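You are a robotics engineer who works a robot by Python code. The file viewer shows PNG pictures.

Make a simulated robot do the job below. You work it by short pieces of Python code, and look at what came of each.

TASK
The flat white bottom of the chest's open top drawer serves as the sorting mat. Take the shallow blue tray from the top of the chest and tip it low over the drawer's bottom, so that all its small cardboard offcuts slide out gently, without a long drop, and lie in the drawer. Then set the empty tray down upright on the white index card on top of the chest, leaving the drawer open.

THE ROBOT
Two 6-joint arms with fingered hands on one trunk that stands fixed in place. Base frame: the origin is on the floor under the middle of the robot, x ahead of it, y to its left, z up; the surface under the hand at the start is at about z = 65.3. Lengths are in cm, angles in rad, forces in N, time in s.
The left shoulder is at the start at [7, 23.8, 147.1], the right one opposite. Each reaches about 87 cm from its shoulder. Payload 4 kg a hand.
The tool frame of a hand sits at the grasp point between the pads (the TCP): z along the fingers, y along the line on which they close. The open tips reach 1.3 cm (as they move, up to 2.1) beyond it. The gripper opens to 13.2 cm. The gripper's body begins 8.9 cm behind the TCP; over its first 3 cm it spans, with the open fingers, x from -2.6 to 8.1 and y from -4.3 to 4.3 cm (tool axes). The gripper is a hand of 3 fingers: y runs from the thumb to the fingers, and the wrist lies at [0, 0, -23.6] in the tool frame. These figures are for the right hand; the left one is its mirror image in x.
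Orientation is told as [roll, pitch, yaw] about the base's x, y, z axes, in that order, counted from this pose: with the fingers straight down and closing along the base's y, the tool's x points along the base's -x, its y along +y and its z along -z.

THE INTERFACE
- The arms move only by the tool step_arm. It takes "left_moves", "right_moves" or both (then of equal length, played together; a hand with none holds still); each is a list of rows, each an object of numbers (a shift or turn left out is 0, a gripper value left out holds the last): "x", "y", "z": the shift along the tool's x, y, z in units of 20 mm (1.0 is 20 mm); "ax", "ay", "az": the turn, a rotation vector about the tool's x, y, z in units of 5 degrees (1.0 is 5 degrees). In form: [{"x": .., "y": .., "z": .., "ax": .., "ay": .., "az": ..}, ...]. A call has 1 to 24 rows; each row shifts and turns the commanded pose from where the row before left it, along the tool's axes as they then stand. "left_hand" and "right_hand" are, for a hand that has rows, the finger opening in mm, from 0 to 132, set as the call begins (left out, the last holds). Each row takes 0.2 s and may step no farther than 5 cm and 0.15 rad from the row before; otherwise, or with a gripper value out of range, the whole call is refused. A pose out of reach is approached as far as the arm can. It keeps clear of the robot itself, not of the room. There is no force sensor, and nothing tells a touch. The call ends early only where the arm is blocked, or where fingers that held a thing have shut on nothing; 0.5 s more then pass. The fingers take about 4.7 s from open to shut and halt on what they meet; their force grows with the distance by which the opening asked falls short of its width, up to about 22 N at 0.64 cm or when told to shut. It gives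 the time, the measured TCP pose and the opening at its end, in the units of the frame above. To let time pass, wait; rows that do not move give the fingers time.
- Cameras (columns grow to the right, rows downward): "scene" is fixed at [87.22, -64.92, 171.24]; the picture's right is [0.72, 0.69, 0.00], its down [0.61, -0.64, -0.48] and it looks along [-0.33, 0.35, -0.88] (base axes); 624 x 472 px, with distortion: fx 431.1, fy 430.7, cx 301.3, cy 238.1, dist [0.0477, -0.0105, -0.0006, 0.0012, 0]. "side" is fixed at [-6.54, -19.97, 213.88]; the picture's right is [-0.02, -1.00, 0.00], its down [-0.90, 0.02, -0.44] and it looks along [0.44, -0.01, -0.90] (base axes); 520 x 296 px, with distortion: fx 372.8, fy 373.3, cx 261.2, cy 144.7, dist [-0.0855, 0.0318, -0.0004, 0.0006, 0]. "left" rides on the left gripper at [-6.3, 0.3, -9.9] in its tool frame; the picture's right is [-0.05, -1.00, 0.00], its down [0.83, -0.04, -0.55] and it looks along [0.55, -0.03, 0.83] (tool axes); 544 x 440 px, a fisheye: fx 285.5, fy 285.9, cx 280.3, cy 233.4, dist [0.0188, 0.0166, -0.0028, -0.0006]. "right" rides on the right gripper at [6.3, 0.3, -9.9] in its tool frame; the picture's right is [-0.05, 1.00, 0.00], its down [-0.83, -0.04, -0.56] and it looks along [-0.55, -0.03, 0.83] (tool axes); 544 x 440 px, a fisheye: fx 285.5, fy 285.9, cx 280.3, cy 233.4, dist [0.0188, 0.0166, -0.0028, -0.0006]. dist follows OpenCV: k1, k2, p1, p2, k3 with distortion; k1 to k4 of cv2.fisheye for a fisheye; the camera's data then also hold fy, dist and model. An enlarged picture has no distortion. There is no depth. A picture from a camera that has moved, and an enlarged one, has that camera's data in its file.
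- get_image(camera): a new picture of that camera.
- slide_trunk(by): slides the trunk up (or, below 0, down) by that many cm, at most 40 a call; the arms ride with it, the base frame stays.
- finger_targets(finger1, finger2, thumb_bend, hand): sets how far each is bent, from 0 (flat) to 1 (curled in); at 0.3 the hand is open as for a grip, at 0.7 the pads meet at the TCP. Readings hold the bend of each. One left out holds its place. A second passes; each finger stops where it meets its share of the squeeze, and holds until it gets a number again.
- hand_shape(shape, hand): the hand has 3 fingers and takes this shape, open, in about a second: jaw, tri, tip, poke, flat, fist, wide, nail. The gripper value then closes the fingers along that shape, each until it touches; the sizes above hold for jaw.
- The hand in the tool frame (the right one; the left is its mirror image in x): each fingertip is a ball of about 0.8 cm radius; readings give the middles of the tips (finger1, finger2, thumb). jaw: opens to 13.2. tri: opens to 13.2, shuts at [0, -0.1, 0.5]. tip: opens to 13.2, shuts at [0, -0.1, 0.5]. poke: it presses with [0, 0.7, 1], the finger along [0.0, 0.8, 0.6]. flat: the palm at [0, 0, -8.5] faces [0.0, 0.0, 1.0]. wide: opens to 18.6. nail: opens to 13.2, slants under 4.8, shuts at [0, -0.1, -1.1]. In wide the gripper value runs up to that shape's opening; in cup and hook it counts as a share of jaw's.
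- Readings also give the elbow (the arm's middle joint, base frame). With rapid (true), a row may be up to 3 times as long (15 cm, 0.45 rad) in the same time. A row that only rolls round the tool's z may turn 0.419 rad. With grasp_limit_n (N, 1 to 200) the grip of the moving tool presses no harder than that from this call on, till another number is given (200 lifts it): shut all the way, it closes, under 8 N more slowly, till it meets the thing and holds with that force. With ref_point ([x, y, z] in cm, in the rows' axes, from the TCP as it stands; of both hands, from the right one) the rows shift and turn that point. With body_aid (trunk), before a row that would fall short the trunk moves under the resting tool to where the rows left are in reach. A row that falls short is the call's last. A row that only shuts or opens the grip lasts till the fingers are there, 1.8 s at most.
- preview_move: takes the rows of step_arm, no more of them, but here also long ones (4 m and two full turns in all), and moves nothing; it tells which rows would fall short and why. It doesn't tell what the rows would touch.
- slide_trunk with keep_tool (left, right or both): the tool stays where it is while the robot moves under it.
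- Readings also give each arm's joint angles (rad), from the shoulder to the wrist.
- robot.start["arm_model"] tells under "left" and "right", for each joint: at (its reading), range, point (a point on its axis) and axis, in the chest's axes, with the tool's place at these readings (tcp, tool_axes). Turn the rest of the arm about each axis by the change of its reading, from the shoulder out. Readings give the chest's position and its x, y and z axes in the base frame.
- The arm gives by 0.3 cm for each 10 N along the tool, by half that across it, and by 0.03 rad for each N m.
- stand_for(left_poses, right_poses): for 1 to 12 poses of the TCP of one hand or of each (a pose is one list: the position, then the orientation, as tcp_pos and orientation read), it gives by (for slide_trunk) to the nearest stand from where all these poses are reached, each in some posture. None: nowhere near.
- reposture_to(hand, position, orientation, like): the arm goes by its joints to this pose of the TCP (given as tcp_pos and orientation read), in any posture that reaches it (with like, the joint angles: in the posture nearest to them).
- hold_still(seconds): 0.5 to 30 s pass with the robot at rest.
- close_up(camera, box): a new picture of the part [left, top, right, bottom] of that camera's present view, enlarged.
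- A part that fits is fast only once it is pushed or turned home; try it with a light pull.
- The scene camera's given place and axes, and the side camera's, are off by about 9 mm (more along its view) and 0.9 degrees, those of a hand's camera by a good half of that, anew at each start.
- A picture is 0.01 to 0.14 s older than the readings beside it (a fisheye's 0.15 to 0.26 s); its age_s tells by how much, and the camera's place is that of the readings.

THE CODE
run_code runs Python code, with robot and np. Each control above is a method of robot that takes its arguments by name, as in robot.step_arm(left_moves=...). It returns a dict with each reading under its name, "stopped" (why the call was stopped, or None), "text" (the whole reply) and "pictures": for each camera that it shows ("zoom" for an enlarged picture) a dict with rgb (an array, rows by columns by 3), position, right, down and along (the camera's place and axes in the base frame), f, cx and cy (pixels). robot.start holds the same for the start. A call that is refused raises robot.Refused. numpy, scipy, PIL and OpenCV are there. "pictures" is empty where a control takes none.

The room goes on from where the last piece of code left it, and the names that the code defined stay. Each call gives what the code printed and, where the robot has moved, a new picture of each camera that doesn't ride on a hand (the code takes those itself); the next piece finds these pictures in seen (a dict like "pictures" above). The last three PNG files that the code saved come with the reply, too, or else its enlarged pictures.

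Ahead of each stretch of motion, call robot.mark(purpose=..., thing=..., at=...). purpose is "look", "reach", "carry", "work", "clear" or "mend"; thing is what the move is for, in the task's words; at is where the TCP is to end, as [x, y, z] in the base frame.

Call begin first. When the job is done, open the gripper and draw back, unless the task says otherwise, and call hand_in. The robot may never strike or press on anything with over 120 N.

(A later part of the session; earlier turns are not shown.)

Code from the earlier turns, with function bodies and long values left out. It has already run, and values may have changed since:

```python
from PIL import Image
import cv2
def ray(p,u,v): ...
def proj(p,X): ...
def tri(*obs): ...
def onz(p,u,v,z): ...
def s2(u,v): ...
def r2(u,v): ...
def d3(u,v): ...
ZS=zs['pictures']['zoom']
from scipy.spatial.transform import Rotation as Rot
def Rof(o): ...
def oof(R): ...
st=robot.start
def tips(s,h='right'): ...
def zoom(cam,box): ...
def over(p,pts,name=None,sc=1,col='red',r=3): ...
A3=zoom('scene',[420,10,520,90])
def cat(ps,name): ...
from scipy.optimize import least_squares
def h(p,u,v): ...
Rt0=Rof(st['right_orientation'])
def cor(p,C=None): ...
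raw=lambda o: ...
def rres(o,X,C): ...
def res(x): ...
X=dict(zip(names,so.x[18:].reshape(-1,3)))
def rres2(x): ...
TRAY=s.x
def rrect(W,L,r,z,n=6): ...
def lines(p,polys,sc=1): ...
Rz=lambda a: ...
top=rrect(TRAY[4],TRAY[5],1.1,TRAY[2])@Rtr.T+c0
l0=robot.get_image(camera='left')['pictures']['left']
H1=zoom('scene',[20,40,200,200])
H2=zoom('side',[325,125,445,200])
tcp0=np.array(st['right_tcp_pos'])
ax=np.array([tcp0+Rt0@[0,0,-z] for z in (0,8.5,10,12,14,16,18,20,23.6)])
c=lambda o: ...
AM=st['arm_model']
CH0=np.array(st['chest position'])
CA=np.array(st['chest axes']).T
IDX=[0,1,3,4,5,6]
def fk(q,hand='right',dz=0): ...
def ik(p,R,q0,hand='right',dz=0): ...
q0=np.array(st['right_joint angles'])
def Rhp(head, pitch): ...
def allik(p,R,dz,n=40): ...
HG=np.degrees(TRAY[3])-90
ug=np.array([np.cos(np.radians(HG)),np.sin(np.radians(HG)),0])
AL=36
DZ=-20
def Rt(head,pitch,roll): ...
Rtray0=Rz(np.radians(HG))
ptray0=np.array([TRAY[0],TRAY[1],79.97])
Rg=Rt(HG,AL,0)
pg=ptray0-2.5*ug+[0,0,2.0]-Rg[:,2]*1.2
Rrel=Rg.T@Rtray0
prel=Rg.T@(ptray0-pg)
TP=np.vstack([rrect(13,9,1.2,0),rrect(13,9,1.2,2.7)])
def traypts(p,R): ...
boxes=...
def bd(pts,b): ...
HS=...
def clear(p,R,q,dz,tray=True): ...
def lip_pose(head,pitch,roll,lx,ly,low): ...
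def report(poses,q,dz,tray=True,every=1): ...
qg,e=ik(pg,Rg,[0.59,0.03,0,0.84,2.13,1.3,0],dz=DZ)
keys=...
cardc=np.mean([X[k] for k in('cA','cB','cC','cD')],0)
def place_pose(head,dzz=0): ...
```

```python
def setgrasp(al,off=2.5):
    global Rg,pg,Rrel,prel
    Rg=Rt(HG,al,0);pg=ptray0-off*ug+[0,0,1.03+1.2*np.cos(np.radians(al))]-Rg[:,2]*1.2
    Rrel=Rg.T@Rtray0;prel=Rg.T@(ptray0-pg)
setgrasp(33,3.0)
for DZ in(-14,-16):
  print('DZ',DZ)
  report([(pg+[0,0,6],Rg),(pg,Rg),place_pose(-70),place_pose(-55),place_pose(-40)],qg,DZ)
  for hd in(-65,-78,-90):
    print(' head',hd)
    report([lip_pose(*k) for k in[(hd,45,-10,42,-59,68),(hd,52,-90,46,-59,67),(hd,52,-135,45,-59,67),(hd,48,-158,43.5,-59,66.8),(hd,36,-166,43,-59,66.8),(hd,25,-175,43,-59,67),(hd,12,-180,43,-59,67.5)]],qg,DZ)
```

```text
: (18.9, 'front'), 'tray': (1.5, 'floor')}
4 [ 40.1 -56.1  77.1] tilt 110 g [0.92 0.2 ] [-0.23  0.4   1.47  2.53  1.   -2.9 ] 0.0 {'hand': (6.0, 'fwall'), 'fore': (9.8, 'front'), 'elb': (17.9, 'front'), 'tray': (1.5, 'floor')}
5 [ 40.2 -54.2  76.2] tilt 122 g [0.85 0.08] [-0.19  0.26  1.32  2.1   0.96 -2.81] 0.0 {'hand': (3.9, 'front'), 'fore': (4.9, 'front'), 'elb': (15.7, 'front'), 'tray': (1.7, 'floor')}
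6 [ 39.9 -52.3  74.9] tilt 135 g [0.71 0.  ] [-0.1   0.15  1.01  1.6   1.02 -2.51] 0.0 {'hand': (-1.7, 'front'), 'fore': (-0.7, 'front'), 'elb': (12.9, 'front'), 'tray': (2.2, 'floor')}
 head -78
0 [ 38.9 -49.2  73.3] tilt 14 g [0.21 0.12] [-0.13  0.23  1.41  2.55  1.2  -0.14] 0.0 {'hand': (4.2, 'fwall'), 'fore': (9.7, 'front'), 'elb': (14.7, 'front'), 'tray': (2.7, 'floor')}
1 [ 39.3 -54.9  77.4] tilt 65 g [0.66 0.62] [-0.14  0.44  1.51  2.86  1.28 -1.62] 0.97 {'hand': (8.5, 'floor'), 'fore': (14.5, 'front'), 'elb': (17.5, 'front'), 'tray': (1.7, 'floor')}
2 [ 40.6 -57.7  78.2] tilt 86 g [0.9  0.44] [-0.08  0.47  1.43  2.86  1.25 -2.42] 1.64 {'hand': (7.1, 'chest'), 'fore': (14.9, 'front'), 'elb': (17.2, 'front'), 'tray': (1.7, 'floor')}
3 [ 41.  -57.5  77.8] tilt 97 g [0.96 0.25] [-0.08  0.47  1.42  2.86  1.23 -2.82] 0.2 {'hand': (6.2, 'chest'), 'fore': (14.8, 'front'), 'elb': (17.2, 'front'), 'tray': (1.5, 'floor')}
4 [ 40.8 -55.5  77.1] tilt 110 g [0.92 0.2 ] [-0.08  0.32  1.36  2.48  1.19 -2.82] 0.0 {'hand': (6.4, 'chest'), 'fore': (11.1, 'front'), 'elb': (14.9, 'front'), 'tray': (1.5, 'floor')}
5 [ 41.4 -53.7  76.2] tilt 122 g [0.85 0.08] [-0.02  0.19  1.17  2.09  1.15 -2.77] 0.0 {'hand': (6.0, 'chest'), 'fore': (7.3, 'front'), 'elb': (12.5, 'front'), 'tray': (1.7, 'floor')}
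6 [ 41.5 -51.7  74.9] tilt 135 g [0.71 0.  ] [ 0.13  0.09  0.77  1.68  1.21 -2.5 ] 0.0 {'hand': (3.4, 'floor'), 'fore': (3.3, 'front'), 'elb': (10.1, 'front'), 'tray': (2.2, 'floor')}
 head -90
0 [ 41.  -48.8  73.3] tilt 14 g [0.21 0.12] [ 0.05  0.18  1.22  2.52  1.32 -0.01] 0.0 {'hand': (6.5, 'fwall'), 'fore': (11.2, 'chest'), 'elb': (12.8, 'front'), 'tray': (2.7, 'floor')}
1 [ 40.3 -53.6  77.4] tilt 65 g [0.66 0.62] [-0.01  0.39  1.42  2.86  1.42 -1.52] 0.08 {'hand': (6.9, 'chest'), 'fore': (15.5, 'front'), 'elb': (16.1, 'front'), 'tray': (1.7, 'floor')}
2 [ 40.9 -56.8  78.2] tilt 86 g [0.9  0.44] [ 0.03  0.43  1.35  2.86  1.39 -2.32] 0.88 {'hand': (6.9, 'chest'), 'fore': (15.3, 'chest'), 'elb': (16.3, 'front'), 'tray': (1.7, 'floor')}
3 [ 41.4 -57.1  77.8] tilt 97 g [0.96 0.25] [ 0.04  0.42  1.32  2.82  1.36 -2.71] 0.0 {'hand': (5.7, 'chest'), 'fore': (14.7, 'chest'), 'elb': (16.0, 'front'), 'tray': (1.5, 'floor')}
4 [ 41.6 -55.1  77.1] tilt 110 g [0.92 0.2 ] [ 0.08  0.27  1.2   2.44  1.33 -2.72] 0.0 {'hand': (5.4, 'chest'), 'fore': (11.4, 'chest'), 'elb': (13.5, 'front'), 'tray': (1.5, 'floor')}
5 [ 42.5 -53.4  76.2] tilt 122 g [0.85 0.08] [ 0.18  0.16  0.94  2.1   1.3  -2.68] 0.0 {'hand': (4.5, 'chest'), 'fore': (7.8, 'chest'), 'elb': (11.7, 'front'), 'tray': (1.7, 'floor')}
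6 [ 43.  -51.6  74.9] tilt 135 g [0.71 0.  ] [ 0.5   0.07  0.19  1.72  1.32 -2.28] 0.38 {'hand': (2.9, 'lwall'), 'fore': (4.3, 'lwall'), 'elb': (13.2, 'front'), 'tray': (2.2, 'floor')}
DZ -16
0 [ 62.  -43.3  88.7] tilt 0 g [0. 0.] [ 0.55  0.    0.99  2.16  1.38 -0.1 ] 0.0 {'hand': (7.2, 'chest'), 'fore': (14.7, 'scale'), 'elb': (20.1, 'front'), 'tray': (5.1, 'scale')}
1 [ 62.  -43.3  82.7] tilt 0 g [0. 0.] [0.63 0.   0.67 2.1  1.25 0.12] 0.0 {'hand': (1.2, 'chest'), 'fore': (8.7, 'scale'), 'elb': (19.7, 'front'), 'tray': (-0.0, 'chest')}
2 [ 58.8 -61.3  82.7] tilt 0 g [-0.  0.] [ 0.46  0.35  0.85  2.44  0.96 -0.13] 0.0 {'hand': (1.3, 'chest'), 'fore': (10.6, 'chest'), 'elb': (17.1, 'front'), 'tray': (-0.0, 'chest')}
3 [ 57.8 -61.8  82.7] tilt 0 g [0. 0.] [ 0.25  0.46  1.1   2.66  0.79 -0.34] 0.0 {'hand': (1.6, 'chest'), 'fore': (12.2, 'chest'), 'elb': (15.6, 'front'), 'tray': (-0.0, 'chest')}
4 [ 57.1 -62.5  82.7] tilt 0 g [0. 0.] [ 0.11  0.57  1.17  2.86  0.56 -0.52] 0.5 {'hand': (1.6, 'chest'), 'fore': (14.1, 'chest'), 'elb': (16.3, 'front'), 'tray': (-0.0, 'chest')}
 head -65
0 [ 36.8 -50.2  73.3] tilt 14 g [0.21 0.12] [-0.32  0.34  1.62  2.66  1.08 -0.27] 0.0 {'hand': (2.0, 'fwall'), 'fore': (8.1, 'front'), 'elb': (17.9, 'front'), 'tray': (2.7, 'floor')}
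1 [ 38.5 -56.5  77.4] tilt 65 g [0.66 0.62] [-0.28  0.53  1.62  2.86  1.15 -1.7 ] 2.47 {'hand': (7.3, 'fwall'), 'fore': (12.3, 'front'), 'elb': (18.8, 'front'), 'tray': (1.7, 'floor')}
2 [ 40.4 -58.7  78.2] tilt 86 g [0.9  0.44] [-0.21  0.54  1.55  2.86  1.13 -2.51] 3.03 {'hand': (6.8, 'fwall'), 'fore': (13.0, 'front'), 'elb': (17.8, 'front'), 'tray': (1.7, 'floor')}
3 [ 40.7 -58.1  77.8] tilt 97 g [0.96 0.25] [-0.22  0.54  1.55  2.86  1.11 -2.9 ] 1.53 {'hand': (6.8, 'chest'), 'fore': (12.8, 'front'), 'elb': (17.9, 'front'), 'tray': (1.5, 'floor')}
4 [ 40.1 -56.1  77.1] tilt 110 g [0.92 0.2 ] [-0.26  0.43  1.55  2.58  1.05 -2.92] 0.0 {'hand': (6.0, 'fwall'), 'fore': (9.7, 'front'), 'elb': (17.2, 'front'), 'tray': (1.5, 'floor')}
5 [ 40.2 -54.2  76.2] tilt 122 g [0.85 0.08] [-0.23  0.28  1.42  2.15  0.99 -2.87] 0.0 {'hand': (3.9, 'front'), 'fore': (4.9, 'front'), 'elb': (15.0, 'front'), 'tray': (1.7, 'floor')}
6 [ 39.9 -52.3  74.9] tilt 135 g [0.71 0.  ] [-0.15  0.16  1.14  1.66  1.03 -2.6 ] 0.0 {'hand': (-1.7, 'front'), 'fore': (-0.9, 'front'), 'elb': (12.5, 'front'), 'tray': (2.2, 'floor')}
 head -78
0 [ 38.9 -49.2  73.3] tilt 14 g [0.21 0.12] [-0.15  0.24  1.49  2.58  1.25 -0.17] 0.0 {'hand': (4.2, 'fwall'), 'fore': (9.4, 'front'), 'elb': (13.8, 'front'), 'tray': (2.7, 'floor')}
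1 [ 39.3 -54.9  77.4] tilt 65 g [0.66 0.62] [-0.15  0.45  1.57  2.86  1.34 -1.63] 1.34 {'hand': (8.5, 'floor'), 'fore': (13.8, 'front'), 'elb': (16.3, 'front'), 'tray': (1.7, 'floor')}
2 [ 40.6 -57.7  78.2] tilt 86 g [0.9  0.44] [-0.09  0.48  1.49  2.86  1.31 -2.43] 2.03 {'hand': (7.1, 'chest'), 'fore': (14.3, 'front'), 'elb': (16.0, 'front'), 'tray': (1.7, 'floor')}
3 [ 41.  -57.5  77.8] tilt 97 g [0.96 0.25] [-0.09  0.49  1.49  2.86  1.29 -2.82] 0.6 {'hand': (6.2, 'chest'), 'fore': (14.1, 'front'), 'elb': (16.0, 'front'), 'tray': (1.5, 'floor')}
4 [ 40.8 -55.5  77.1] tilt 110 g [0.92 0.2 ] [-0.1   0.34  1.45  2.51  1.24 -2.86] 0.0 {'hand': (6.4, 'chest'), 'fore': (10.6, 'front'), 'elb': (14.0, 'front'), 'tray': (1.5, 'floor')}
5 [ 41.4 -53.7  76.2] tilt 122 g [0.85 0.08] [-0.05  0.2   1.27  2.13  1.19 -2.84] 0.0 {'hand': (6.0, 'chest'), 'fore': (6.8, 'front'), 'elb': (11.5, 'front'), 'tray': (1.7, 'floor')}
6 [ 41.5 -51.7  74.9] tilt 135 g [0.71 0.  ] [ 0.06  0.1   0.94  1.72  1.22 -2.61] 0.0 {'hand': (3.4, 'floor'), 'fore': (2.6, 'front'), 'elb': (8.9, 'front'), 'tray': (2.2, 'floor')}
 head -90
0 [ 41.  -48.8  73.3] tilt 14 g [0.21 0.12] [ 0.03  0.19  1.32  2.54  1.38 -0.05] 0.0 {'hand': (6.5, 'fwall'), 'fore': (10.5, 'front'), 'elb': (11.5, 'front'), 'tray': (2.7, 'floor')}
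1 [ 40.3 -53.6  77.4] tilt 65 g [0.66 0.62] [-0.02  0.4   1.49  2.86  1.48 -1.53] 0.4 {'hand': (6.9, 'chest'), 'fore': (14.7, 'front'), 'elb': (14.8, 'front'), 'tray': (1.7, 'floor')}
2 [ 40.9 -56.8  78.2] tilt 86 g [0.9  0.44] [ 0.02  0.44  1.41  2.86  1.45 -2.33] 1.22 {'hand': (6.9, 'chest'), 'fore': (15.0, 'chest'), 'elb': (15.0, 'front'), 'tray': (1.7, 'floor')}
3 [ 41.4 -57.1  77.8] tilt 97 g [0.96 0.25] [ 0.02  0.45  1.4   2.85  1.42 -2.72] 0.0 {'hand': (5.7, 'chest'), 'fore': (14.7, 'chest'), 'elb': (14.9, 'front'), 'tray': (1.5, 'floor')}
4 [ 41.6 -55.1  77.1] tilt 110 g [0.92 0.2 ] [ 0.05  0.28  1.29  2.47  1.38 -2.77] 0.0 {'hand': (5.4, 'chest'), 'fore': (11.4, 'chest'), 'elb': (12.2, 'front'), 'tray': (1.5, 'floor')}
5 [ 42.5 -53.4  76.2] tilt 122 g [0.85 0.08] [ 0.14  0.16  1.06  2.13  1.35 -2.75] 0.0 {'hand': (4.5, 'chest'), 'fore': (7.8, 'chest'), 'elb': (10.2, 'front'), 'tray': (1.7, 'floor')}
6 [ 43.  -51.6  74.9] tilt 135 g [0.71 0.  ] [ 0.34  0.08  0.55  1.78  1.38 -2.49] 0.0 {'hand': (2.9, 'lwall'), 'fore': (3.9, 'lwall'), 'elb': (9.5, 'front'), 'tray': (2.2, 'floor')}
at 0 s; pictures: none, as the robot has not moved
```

```python
DZ=-16
ph=pg+[0,0,6-DZ]
qh,e=ik(ph,Rg,qg,dz=0);print(ph,oof(Rg),qh.round(2),e)
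for s_ in np.linspace(0,1,9):
    q=q0+(qh-q0)*s_;p,R,J=fk(q);print(p.round(1),R[:,2].round(2),J[3].round(0),clear(p,R,q,0,False))
poses=[(pg,Rg),lip_pose(-85,46,-135,45,-59,67),lip_pose(-85,20,-178,43,-59,67),place_pose(-60)]
print(robot.stand_for(right_poses=[list(map(float,np.r_[p,oof(R)])) for p,R in poses])['text'])
print('gun handle',onz(l0,630/2,200/2,78),'bottle shoulder edge',onz(l0,300/2,190/2,84))
```

```text
[ 62.0074685  -43.29399156 104.65997152] [-1.11022302e-16  9.94837674e-01  1.78526105e+00] [ 0.55  0.    0.    0.99  2.16  1.38 -0.1 ] 5.645355195577437e-13
[ 34.1 -52.5 102. ] [-0. -0. -1.] [  8. -56. 143.] {'hand': (25.5, 'front'), 'fore': (41.3, 'wall'), 'elb': (39.8, 'wall')}
[ 44.2 -50.5 103.2] [ 0.42  0.17 -0.89] [  6. -55. 138.] {'hand': (24.2, 'chest'), 'fore': (41.3, 'wall'), 'elb': (39.8, 'wall')}
[ 53.2 -51.3 107.3] [ 0.77  0.17 -0.62] [  5. -53. 133.] {'hand': (23.3, 'chest'), 'fore': (40.4, 'front'), 'elb': (41.1, 'wall')}
[ 59.3 -54.5 111.9] [ 0.95 -0.01 -0.3 ] [  7. -50. 128.] {'hand': (26.0, 'chest'), 'fore': (37.6, 'chest'), 'elb': (40.9, 'front')}
[ 62.1 -58.5 114.8] [ 0.96 -0.29 -0.06] [  9. -46. 124.] {'hand': (28.3, 'cubes'), 'fore': (33.9, 'chest'), 'elb': (36.4, 'front')}
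[ 62.7 -61.  114.4] [ 0.81 -0.58  0.02] [ 13. -41. 121.] {'hand': (27.9, 'cubes'), 'fore': (30.5, 'chest'), 'elb': (33.0, 'front')}
[ 62.4 -59.8 111.2] [ 0.6  -0.8  -0.08] [ 18. -36. 119.] {'hand': (26.3, 'cubes'), 'fore': (28.6, 'scale'), 'elb': (31.5, 'front')}
[ 62.2 -53.8 107.2] [ 0.38 -0.88 -0.3 ] [ 22. -30. 119.] {'hand': (23.8, 'cubes'), 'fore': (28.0, 'scale'), 'elb': (32.3, 'front')}
[ 62.  -43.3 104.7] [ 0.18 -0.82 -0.54] [ 26. -24. 121.] {'hand': (22.3, 'cubes'), 'fore': (30.6, 'scale'), 'elb': (35.0, 'table')}
by: -40.0
gun handle [56.72 19.82 78.  ] bottle shoulder edge [57.9  36.81 84.  ]
at 0 s; pictures: scene, side
```

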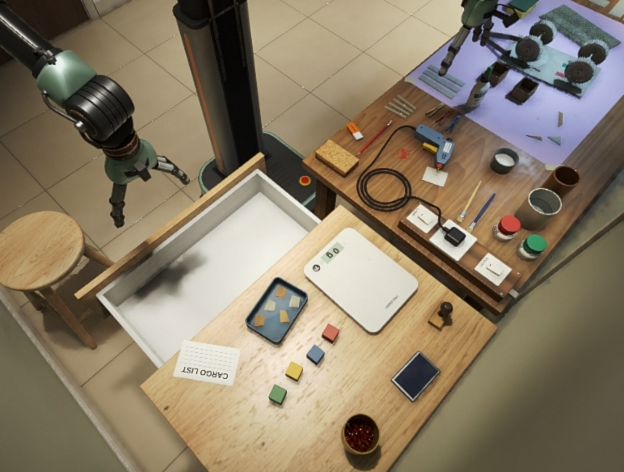

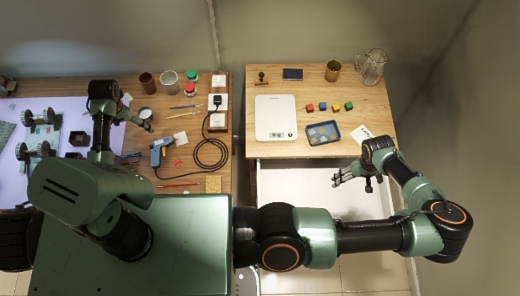

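```python
def sf(ps): return robot.stand_for(right_poses=[list(map(float,np.r_[p,oof(R)])) for p,R in ps])['text']
tests={'ph':(ph,Rg),'pre':(pg+[0,0,6],Rg),'g':(pg,Rg),'low':lip_pose(-85,42,-10,42,-59,68),'r90':lip_pose(-85,46,-90,46,-59,67),'r135':lip_pose(-85,46,-135,45,-59,67),'r160':lip_pose(-85,40,-162,43.5,-59,67),'r178':lip_pose(-85,20,-178,43,-59,67),'r180':lip_pose(-85,12,-180,43,-59,67.5),'pl60':place_pose(-60),'pl77':place_pose(HG)}
for k,v in tests.items(): print(k,sf([v]))
```

```text
ph by: -30.0
pre by: -40.0
g by: -50.0
low by: -20.0
r90 by: -20.0
r135 by: -20.0
r160 by: -20.0
r178 by: -30.0
r180 by: -30.0
pl60 by: -30.0
pl77 by: -50.0
at 0 s; pictures: scene, side
```

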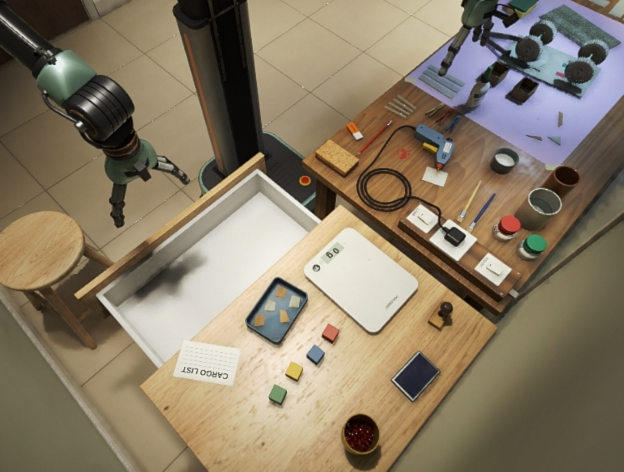

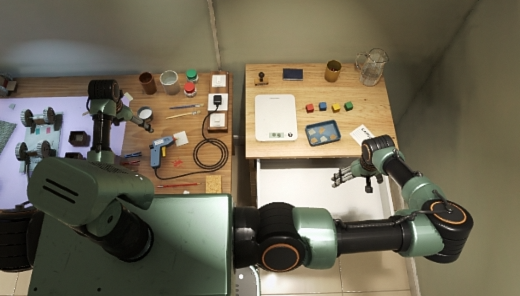

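```python
def mkrows(p,R,poses):
    rows=[]
    for p2,R2 in poses:
        d=R.T@(p2-p)/2;w=np.degrees(Rot.from_matrix(R.T@R2).as_rotvec())/5
        rows.append(dict(zip(('x','y','z','ax','ay','az'),[round(float(a),4) for a in np.r_[d,w]])));p,R=p2,R2
    return rows
sh=np.array([6.95,-23.8,147.1])
for dx in(10,15,18,21,24,28):
    p=tcp0+[dx,0,0]
    print(dx,round(np.linalg.norm(p+[0,0,23.6]-sh),1),robot.preview_move(right_moves=mkrows(tcp0,Rt0,[(p,Rt0)]))['text'])
off0=tcp0-fk(q0)[0]
ss=np.linspace(0,1,23)[1:]
path=[(fk(q0+(qh-q0)*s_)[0]+off0*(1-s_),Rot.from_matrix(fk(q0+(qh-q0)*s_)[1]).as_matrix()) for s_ in ss]
rows=mkrows(tcp0,Rt0,path)
print(max(np.linalg.norm([r['ax'],r['ay'],r['az']]) for r in rows)*5/57.3)
print(robot.preview_move(right_moves=mkrows(tcp0,Rt0,path+[(ph-[0,0,3],Rg),(ph-[0,0,6],Rg)])))
```

```text
10 52.1 every row is in reach
right fingertips at the last pose, as now bent (base frame): [[43.0, -45.1, 101.7], [45.4, -45.1, 101.7], [44.2, -60.0, 101.8]]
15 55.8 every row is in reach
right fingertips at the last pose, as now bent (base frame): [[48.0, -45.1, 101.7], [50.4, -45.1, 101.7], [49.2, -60.0, 101.8]]
18 58.1 every row is in reach
right fingertips at the last pose, as now bent (base frame): [[51.0, -45.1, 101.7], [53.4, -45.1, 101.7], [52.2, -60.0, 101.8]]
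21 60.5 every row is in reach
right fingertips at the last pose, as now bent (base frame): [[54.0, -45.1, 101.7], [56.4, -45.1, 101.7], [55.2, -60.0, 101.8]]
24 63.0 every row is in reach
right fingertips at the last pose, as now bent (base frame): [[57.0, -45.1, 101.7], [59.4, -45.1, 101.7], [58.2, -60.0, 101.8]]
28 66.3 right hand would fall short: row 1 (row 1: the arm is stretched; short by 2.2 cm and 0.0 rad; the last pose is in reach with the trunk moved by -10.0 cm; with body_aid the robot looks for a place from which the rows are in reach)
right fingertips at the last pose, as now bent (base frame): [[61.0, -45.1, 101.7], [63.4, -45.1, 101.7], [62.2, -60.0, 101.8]]
0.2250259426708326
{'stopped': None, 'text': 'every row is in reach\nright fingertips at the last pose, as now bent (base frame): [[54.6, -45.8, 99.7], [54.4, -44.5, 97.7], [69.0, -41.9, 98.8]]', 'every row is in reach': '', 'right fingertips at the last pose, as now bent (base frame)': [[54.6, -45.8, 99.7], [54.4, -44.5, 97.7], [69.0, -41.9, 98.8]], 'pictures': {}}
at 0 s; pictures: scene, side
```

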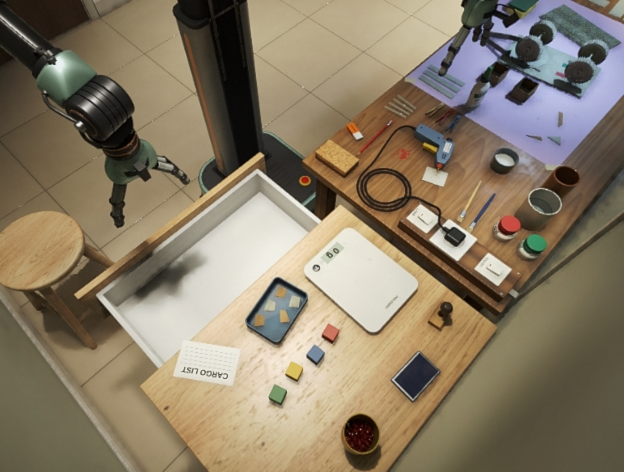

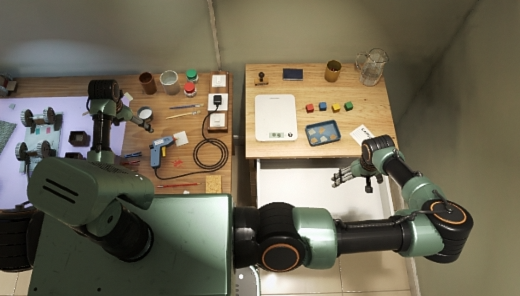

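```python
ss=np.linspace(0,1,9)[1:]
path=[(fk(q0+(qh-q0)*s_)[0]+off0,Rot.from_matrix(fk(q0+(qh-q0)*s_)[1]).as_matrix()) for s_ in ss]
job=[(pg,Rg),(pg+[0,0,4],Rg),lip_pose(-82,33,0,42,-58,83),lip_pose(-85,42,-5,42,-59,68),lip_pose(-85,46,-45,44.5,-59,67),lip_pose(-85,46,-90,46,-59,67),lip_pose(-85,46,-135,45,-59,66.8),lip_pose(-85,40,-162,43.5,-59,66.8),lip_pose(-85,26,-175,43,-59,67),lip_pose(-85,12,-180,43,-59,67.5),lip_pose(-85,25,-150,43,-59,75),lip_pose(-80,30,-70,44,-62,82),place_pose(-60,4),place_pose(-60)]
report(job,qh,DZ)
print(robot.preview_move(right_moves=mkrows(tcp0,Rt0,path+[(p+[0,0,16],R) for p,R in job]))['text'])
```

```text
0 [ 62.  -43.3  82.7] tilt 0 g [0. 0.] [0.63 0.   0.67 2.1  1.25 0.12] 0.0 {'hand': (1.2, 'chest'), 'fore': (8.7, 'scale'), 'elb': (19.7, 'front'), 'tray': (-0.0, 'chest')}
1 [ 62.  -43.3  86.7] tilt 0 g [0. 0.] [ 0.57  0.    0.91  2.14  1.34 -0.03] 0.0 {'hand': (5.2, 'chest'), 'fore': (12.7, 'scale'), 'elb': (19.8, 'front'), 'tray': (3.8, 'scale')}
2 [ 40.5 -47.6  85.7] tilt 0 g [0. 0.] [-0.12  0.15  1.77  2.3   1.52 -0.12] 0.0 {'hand': (8.9, 'chest'), 'fore': (15.3, 'front'), 'elb': (14.9, 'front'), 'tray': (8.0, 'chest')}
3 [ 40.6 -48.7  72.5] tilt 10 g [0.16 0.06] [-0.02  0.17  1.32  2.45  1.3   0.03] 0.0 {'hand': (5.9, 'fwall'), 'fore': (8.9, 'front'), 'elb': (11.4, 'front'), 'tray': (2.7, 'floor')}
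4 [ 39.7 -50.4  74.6] tilt 37 g [0.34 0.49] [-0.07  0.27  1.46  2.63  1.36 -0.74] 0.0 {'hand': (6.3, 'floor'), 'fore': (11.2, 'front'), 'elb': (13.2, 'front'), 'tray': (1.7, 'floor')}
5 [ 39.8 -53.4  77.1] tilt 67 g [0.6  0.69] [-0.08  0.37  1.52  2.74  1.4  -1.55] 0.0 {'hand': (7.3, 'chest'), 'fore': (13.2, 'front'), 'elb': (14.6, 'front'), 'tray': (1.7, 'floor')}
6 [ 40.7 -56.2  77.7] tilt 91 g [0.87 0.49] [-0.05  0.43  1.47  2.8   1.38 -2.35] 0.0 {'hand': (7.1, 'chest'), 'fore': (14.0, 'front'), 'elb': (15.0, 'front'), 'tray': (1.5, 'floor')}
7 [ 41.5 -55.9  77.4] tilt 105 g [0.94 0.24] [-0.02  0.36  1.4   2.61  1.34 -2.78] 0.0 {'hand': (5.6, 'chest'), 'fore': (12.5, 'front'), 'elb': (13.6, 'front'), 'tray': (1.5, 'floor')}
8 [ 42.  -53.7  76.2] tilt 121 g [0.86 0.08] [ 0.05  0.19  1.18  2.16  1.29 -2.81] 0.0 {'hand': (5.2, 'chest'), 'fore': (8.3, 'front'), 'elb': (10.6, 'front'), 'tray': (1.7, 'floor')}
9 [ 42.4 -51.6  74.9] tilt 135 g [0.71 0.  ] [ 0.2   0.08  0.75  1.75  1.32 -2.56] 0.0 {'hand': (3.0, 'lwall'), 'fore': (4.0, 'lwall'), 'elb': (8.5, 'front'), 'tray': (2.2, 'floor')}
10 [ 39.6 -53.4  84.9] tilt 115 g [0.78 0.45] [-0.11  0.25  1.62  2.25  1.47 -2.59] 0.0 {'hand': (8.7, 'front'), 'fore': (13.3, 'front'), 'elb': (14.3, 'front'), 'tray': (7.1, 'chest')}
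11 [ 37.2 -54.5  89.5] tilt 59 g [0.26 0.81] [-0.27  0.45  1.92  2.53  1.58 -1.28] 0.0 {'hand': (13.4, 'front'), 'fore': (18.6, 'front'), 'elb': (19.6, 'front'), 'tray': (9.5, 'chest')}
12 [ 58.1 -61.6  86.7] tilt 0 g [0. 0.] [ 0.27  0.46  1.2   2.68  0.97 -0.36] 0.0 {'hand': (5.3, 'chest'), 'fore': (15.3, 'chest'), 'elb': (17.1, 'front'), 'tray': (4.0, 'chest')}
13 [ 58.1 -61.6  82.7] tilt 0 g [0. 0.] [ 0.31  0.42  1.04  2.58  0.86 -0.27] 0.0 {'hand': (1.5, 'chest'), 'fore': (11.5, 'chest'), 'elb': (15.7, 'front'), 'tray': (-0.0, 'chest')}
every row is in reach
right fingertips at the last pose, as now bent (base frame): [[51.9, -66.2, 99.8], [51.3, -65.0, 97.8], [64.4, -58.1, 98.8]]
at 0 s; pictures: scene, side
```

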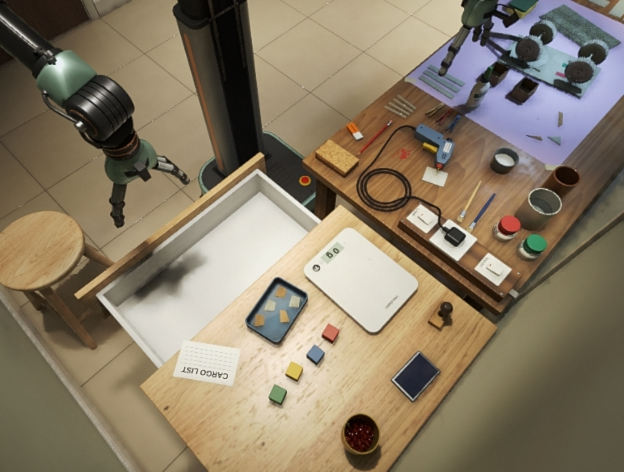

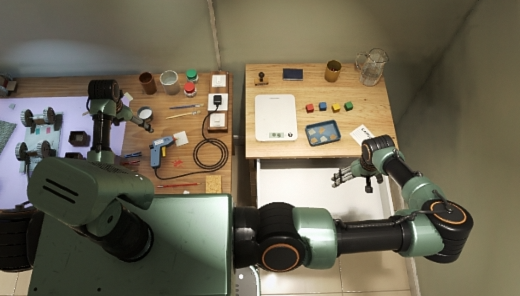

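```python
fl=lambda a:[round(float(x),3) for x in a]
robot.mark(purpose='reach',thing='shallow blue tray',at=fl(pg))
r=robot.reposture_to(hand='right',position=fl(ph),orientation=fl(oof(Rg)),like=fl(qh))
print(r['text'])
```

```text
time_s: 5.0
left_tcp_pos: [54.45, 23.81, 101.96]
left_orientation: [0.001, 0.001, 0.0]
left_finger_gap: 13.19
left_shape: jaw
left_bend: [0.3, 0.3, 0.3]
left_fingertips: [[-1.26, 7.33, 0.54], [1.17, 7.42, 0.48], [0.0, -7.51, 0.35]]
left_joint angles: [0.431, 0.0, 0.0, 1.442, -0.002, -1.871, 1.571]
left_elbow: [23.26, 23.83, 119.53]
right_tcp_pos: [61.96, -43.24, 104.72]
right_orientation: [-0.007, 0.998, 1.78]
right_finger_gap: 13.23
right_shape: jaw
right_bend: [0.3, 0.3, 0.3]
right_fingertips: [[1.16, 7.45, 0.55], [-1.26, 7.41, 0.51], [-0.03, -7.42, 0.35]]
right_joint angles: [0.534, 0.003, 0.0, 1.025, 2.155, 1.382, -0.103]
right_elbow: [25.95, -23.73, 121.08]
trunk travel left (down, up): [-91.7, 2.3]
chest position: [0.4, -0.01, 147.05]
chest axes: [[1.0, 0.0, -0.0029], [0.0, 1.0, 0.0], [0.0029, 0.0, 1.0]]
at 5 s; pictures: scene, side
```

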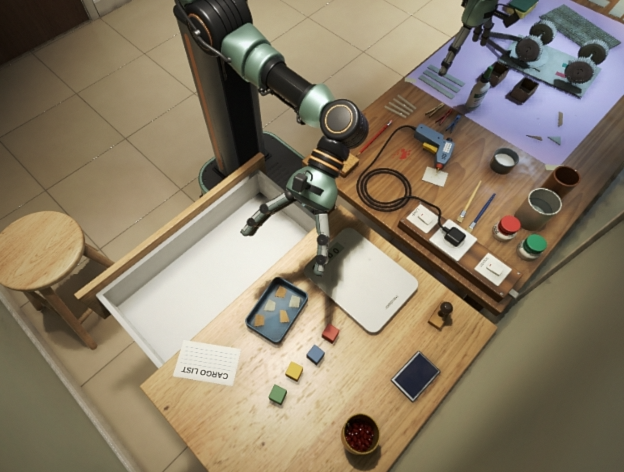

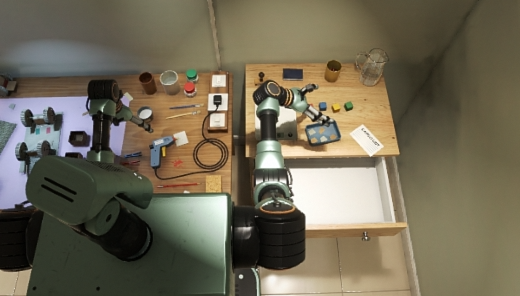

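```python
def hand(s,box=None):
    p=robot.get_image(camera='right')['pictures']['right'] if box is None else zoom('right',box)
    p['cam']=2;p['Rt']=Rof(s['right_orientation']);return p
def fz(cam,box):
    p=zoom(cam,box);p['cam']=0 if cam=='scene' else 1;return p
def brief(r): print({k:r[k] for k in('stopped','time_s','right_tcp_pos','right_orientation','right_finger_gap','right_bend','right_fingertips','right_joint angles','left_tcp_pos','chest position')})
cardp=np.array([X[k] for k in('cA','cB','cC','cD')])
r1=hand(r);lines(r1,[(top,'red'),(cardp,'red')],2).save('r1.png')
r=robot.slide_trunk(by=-16);brief(r)
rr2=hand(r);lines(rr2,[(top,'red'),(cardp,'red')],2).save('r2.png')
G1=fz('scene',[225,225,375,360]);over(cor(G1),tips(r),'g1.png',2)
print(tips(r))
```

```text
{'stopped': None, 'time_s': 7.5, 'right_tcp_pos': [61.89, -43.31, 88.65], 'right_orientation': [-0.005, 0.998, 1.78], 'right_finger_gap': 13.23, 'right_bend': [0.3, 0.3, 0.3], 'right_fingertips': [[1.16, 7.45, 0.55], [-1.26, 7.41, 0.51], [-0.03, -7.42, 0.35]], 'right_joint angles': [0.536, 0.003, 0.0, 1.023, 2.155, 1.382, -0.103], 'left_tcp_pos': [54.44, 23.79, 85.96], 'chest position': [0.34, -0.01, 131.07]}
[[ 54.83827893 -45.95437892  89.3065745 ]
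 [ 54.59779978 -44.63006238  87.29462134]
 [ 69.2010737  -42.00997856  88.45520378]]
at 7 s; pictures: scene, side, r1.png, r2.png, g1.png
```

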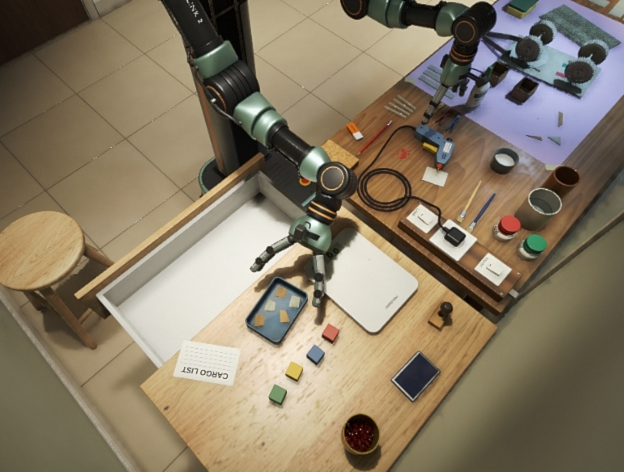

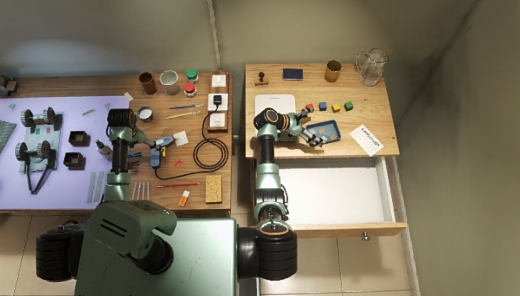

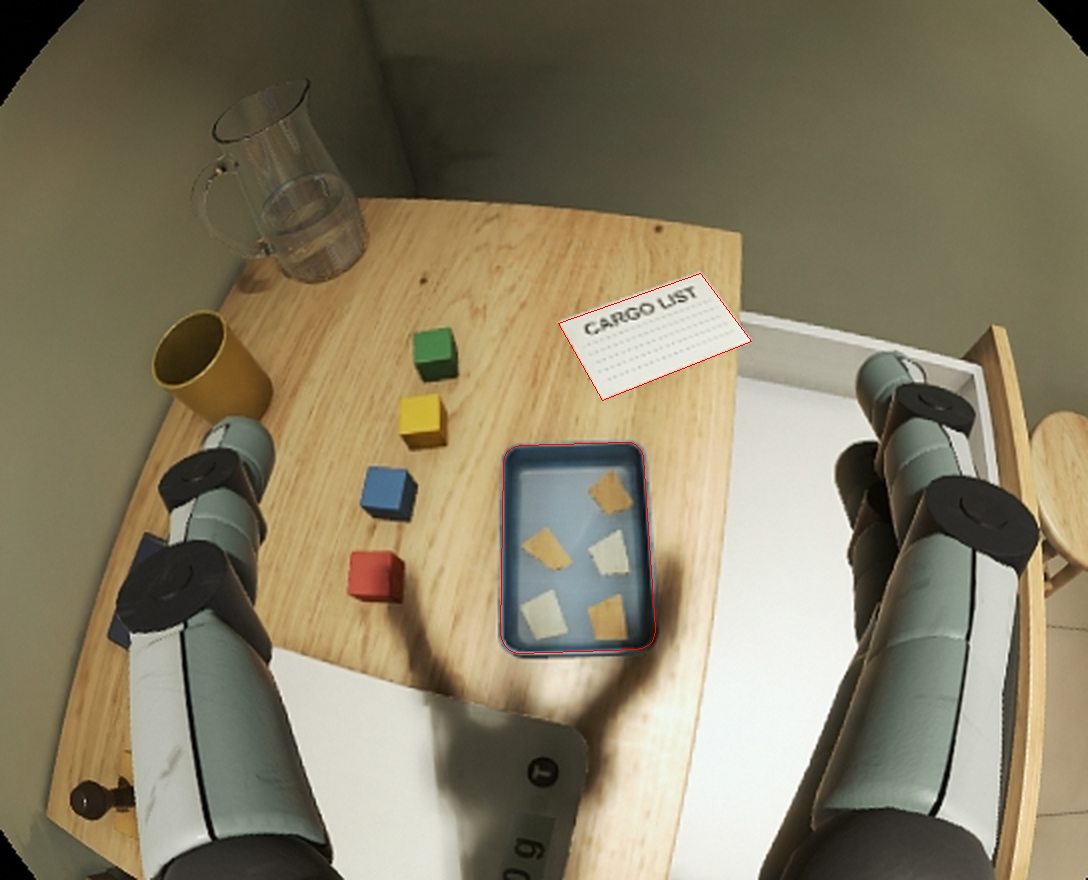

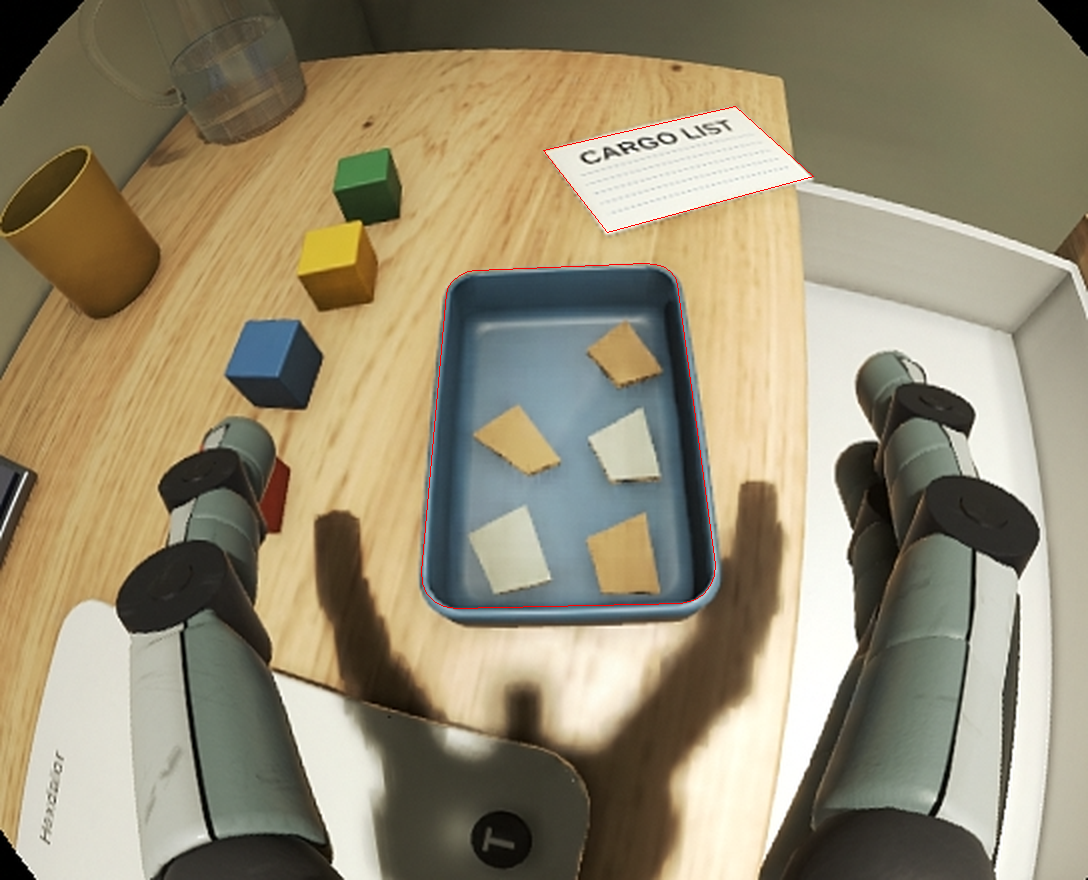

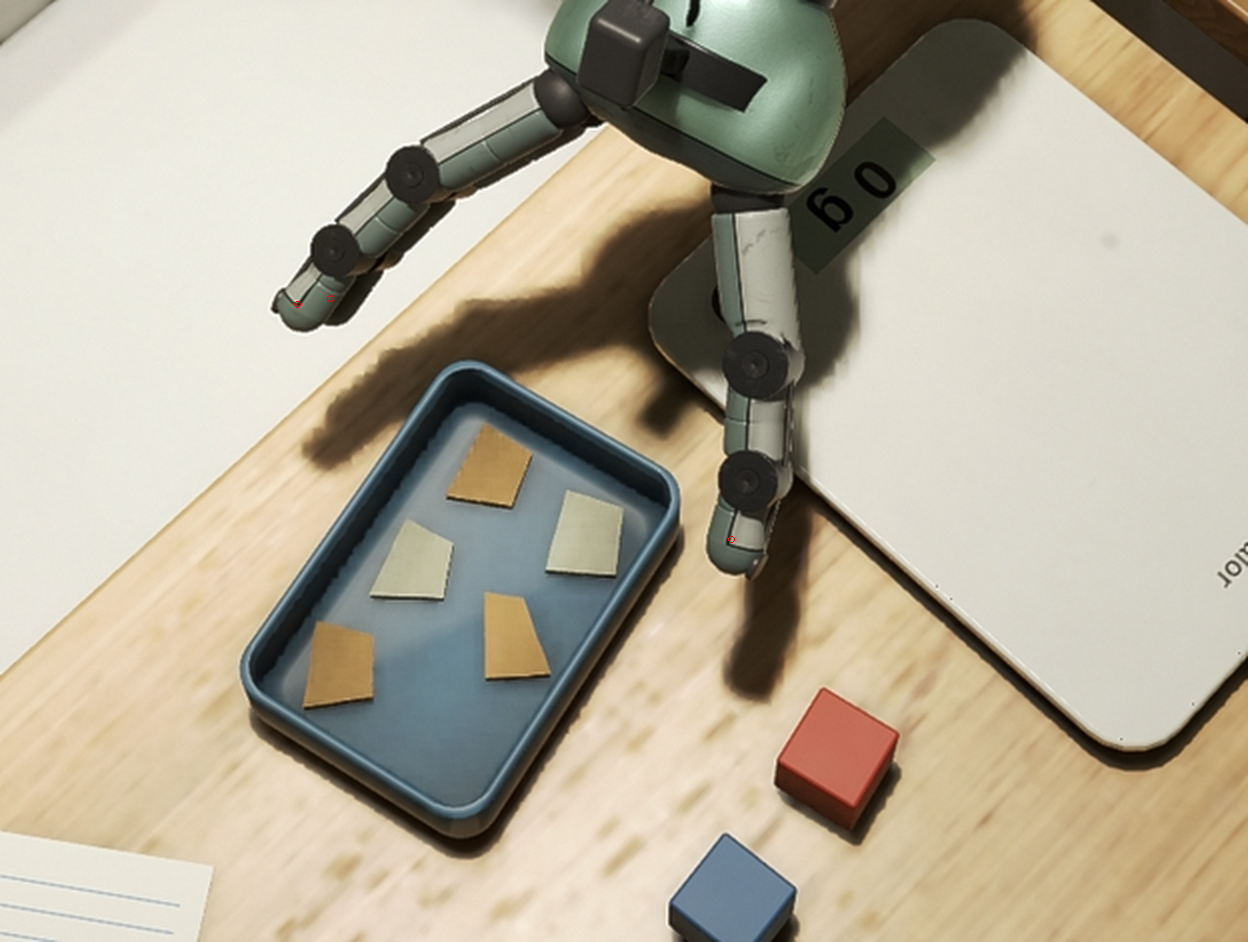

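```python
from scipy.spatial.transform import Slerp
def cur(r): return np.array(r['right_tcp_pos']),Rof(r['right_orientation'])
def line(p,R,p2,R2,n,ease=True):
    s=np.linspace(0,1,n+1)[1:]
    if ease: s=.5-.5*np.cos(np.pi*s)
    sl=Slerp([0,1],Rot.from_matrix([R,R2]))
    return [(p+(p2-p)*t,sl(t).as_matrix()) for t in s]
p,R=cur(r)
r=robot.step_arm(right_moves=mkrows(p,R,line(p,R,pg,Rg,7)),right_hand=106);brief(r)
print(tips(r),(tips(r)-ptray0)@Rtray0)
r3=hand(r);lines(r3,[(top,'red')],2).save('r3.png')
G2=fz('scene',[225,240,355,350]);over(cor(G2),tips(r),'g2.png',2)
G3=fz('side',[280,110,350,155]);over(cor(G3),tips(r),'g3.png',2)
```

```text
{'stopped': None, 'time_s': 9.2, 'right_tcp_pos': [61.93, -43.26, 82.61], 'right_orientation': [0.007, 0.992, 1.792], 'right_finger_gap': 10.25, 'right_bend': [0.38, 0.38, 0.39], 'right_fingertips': [[1.25, 6.04, 0.56], [-1.22, 6.06, 0.44], [-0.01, -6.16, 0.46]], 'right_joint angles': [0.613, 0.002, 0.0, 0.7, 2.107, 1.255, 0.105], 'left_tcp_pos': [54.42, 23.8, 85.88], 'chest position': [0.36, -0.0, 131.06]}
[[ 56.27859844 -45.67596234  83.37320793]
 [ 55.94139665 -44.26383744  81.37123435]
 [ 68.02782179 -42.31477419  82.32642009]] [[-2.89824735 -6.10456585  3.40320793]
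 [-4.34978589 -6.13350781  1.40123435]
 [-3.6819103   6.09083113  2.35642009]]
at 9 s; pictures: scene, side, r3.png, g2.png, g3.png
```

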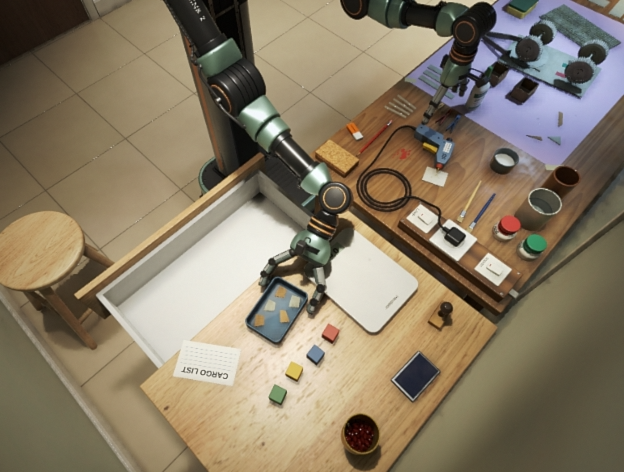

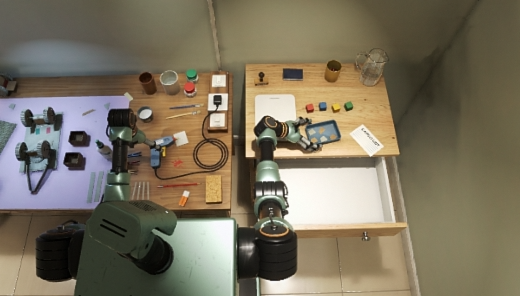

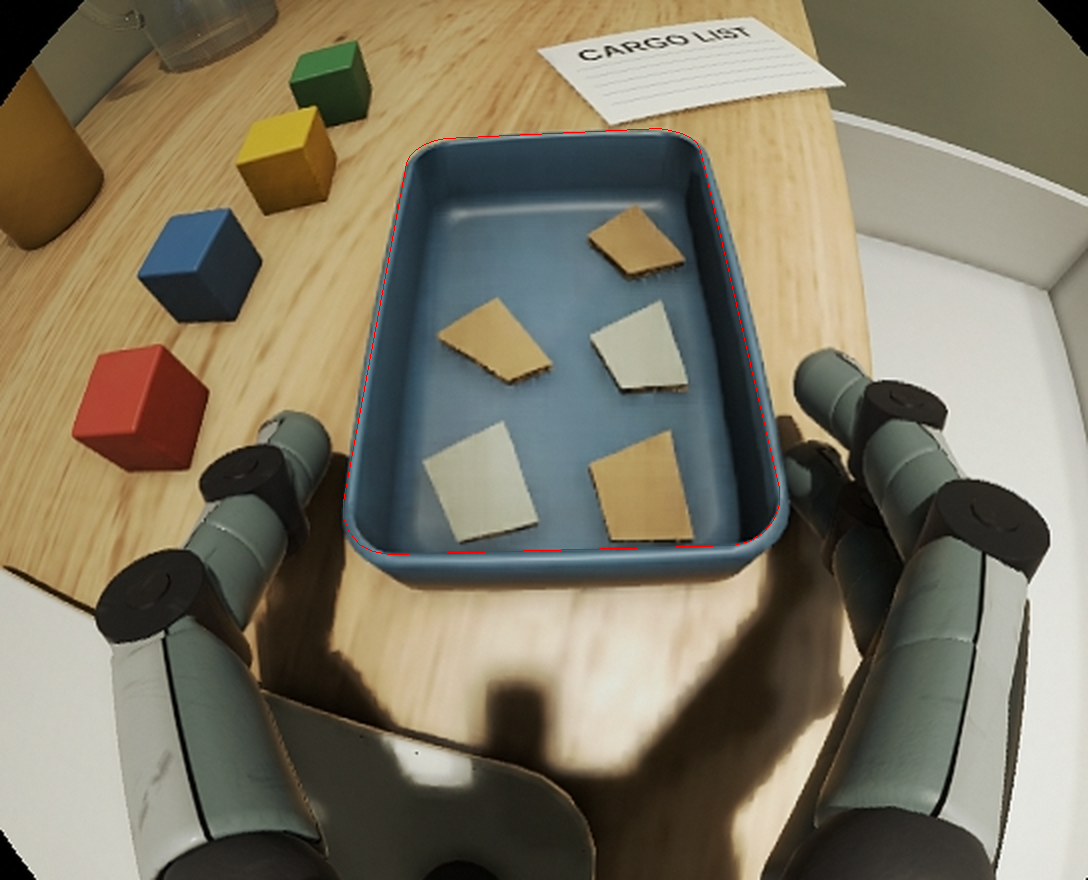

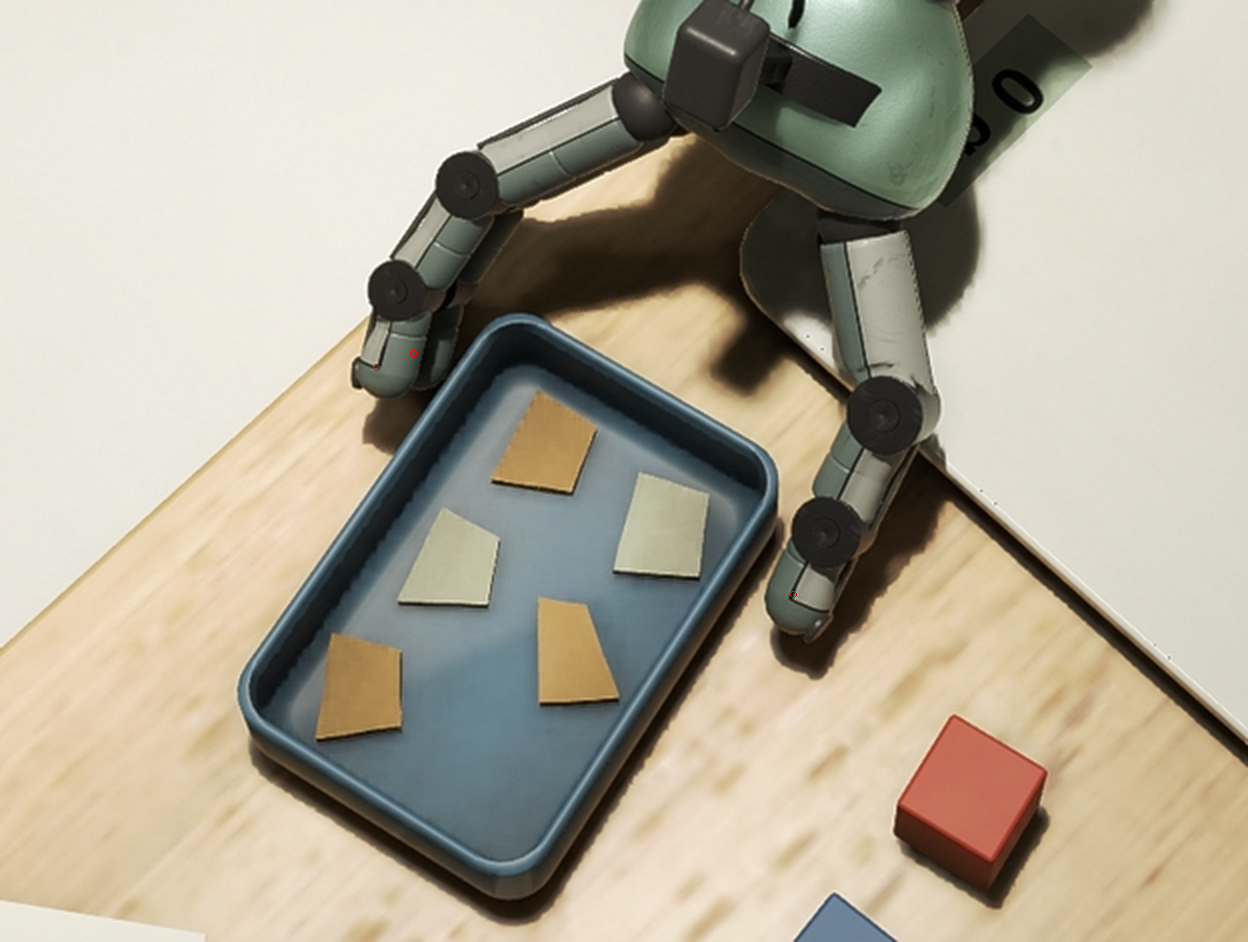

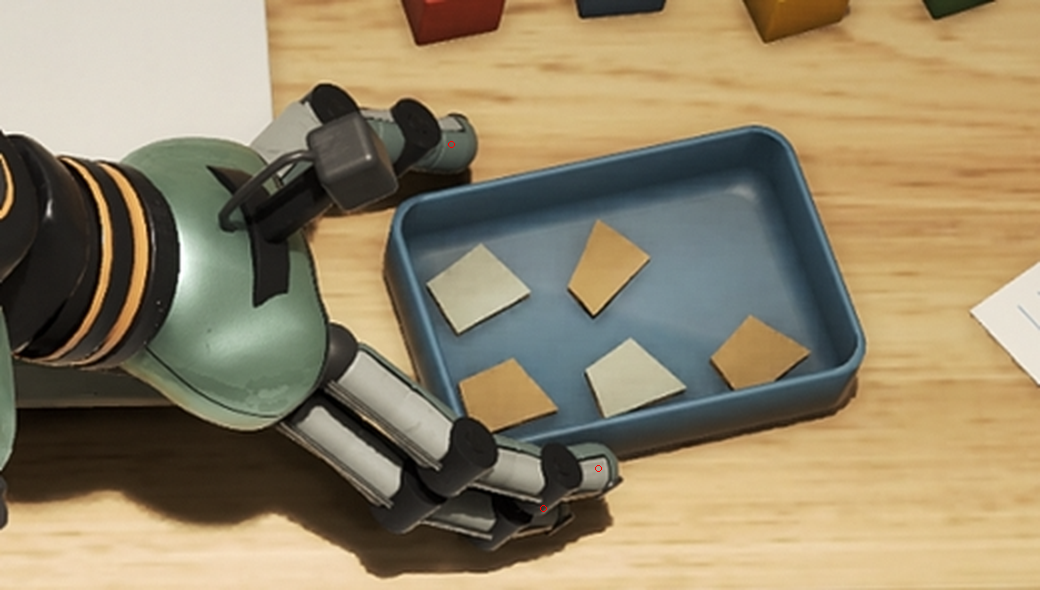

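```python
r=robot.step_arm(right_moves=[{'z':0.39}]+[{'z':0}]*5,right_hand=0,grasp_limit_n=16);brief(r)
print((tips(r)-ptray0)@Rtray0)
r4=hand(r);lines(r4,[(top,'red')],2).save('r4.png')
G2=fz('scene',[225,240,355,350]);lines(G2,[(top,'red')],2).save('g2.png')
G3=fz('side',[280,110,350,155]);lines(G3,[(top,'red')],2).save('g3.png')
```

```text
{'stopped': None, 'time_s': 10.9, 'right_tcp_pos': [62.21, -43.86, 82.12], 'right_orientation': [0.007, 0.992, 1.792], 'right_finger_gap': 8.39, 'right_bend': [0.45, 0.45, 0.44], 'right_fingertips': [[1.23, 4.94, 0.48], [-1.13, 4.93, 0.56], [-0.01, -5.35, 0.41]], 'right_joint angles': [0.634, 0.012, 0.0, 0.654, 2.108, 1.234, 0.126], 'left_tcp_pos': [54.43, 23.8, 85.87], 'chest position': [0.37, -0.0, 131.06]}
[[-2.33127964 -4.85864872  2.93601377]
 [-3.55524821 -4.85745713  0.91660803]
 [-3.07720961  5.42679598  1.89687182]]
at 11 s; pictures: scene, side, r4.png, g2.png, g3.png
```

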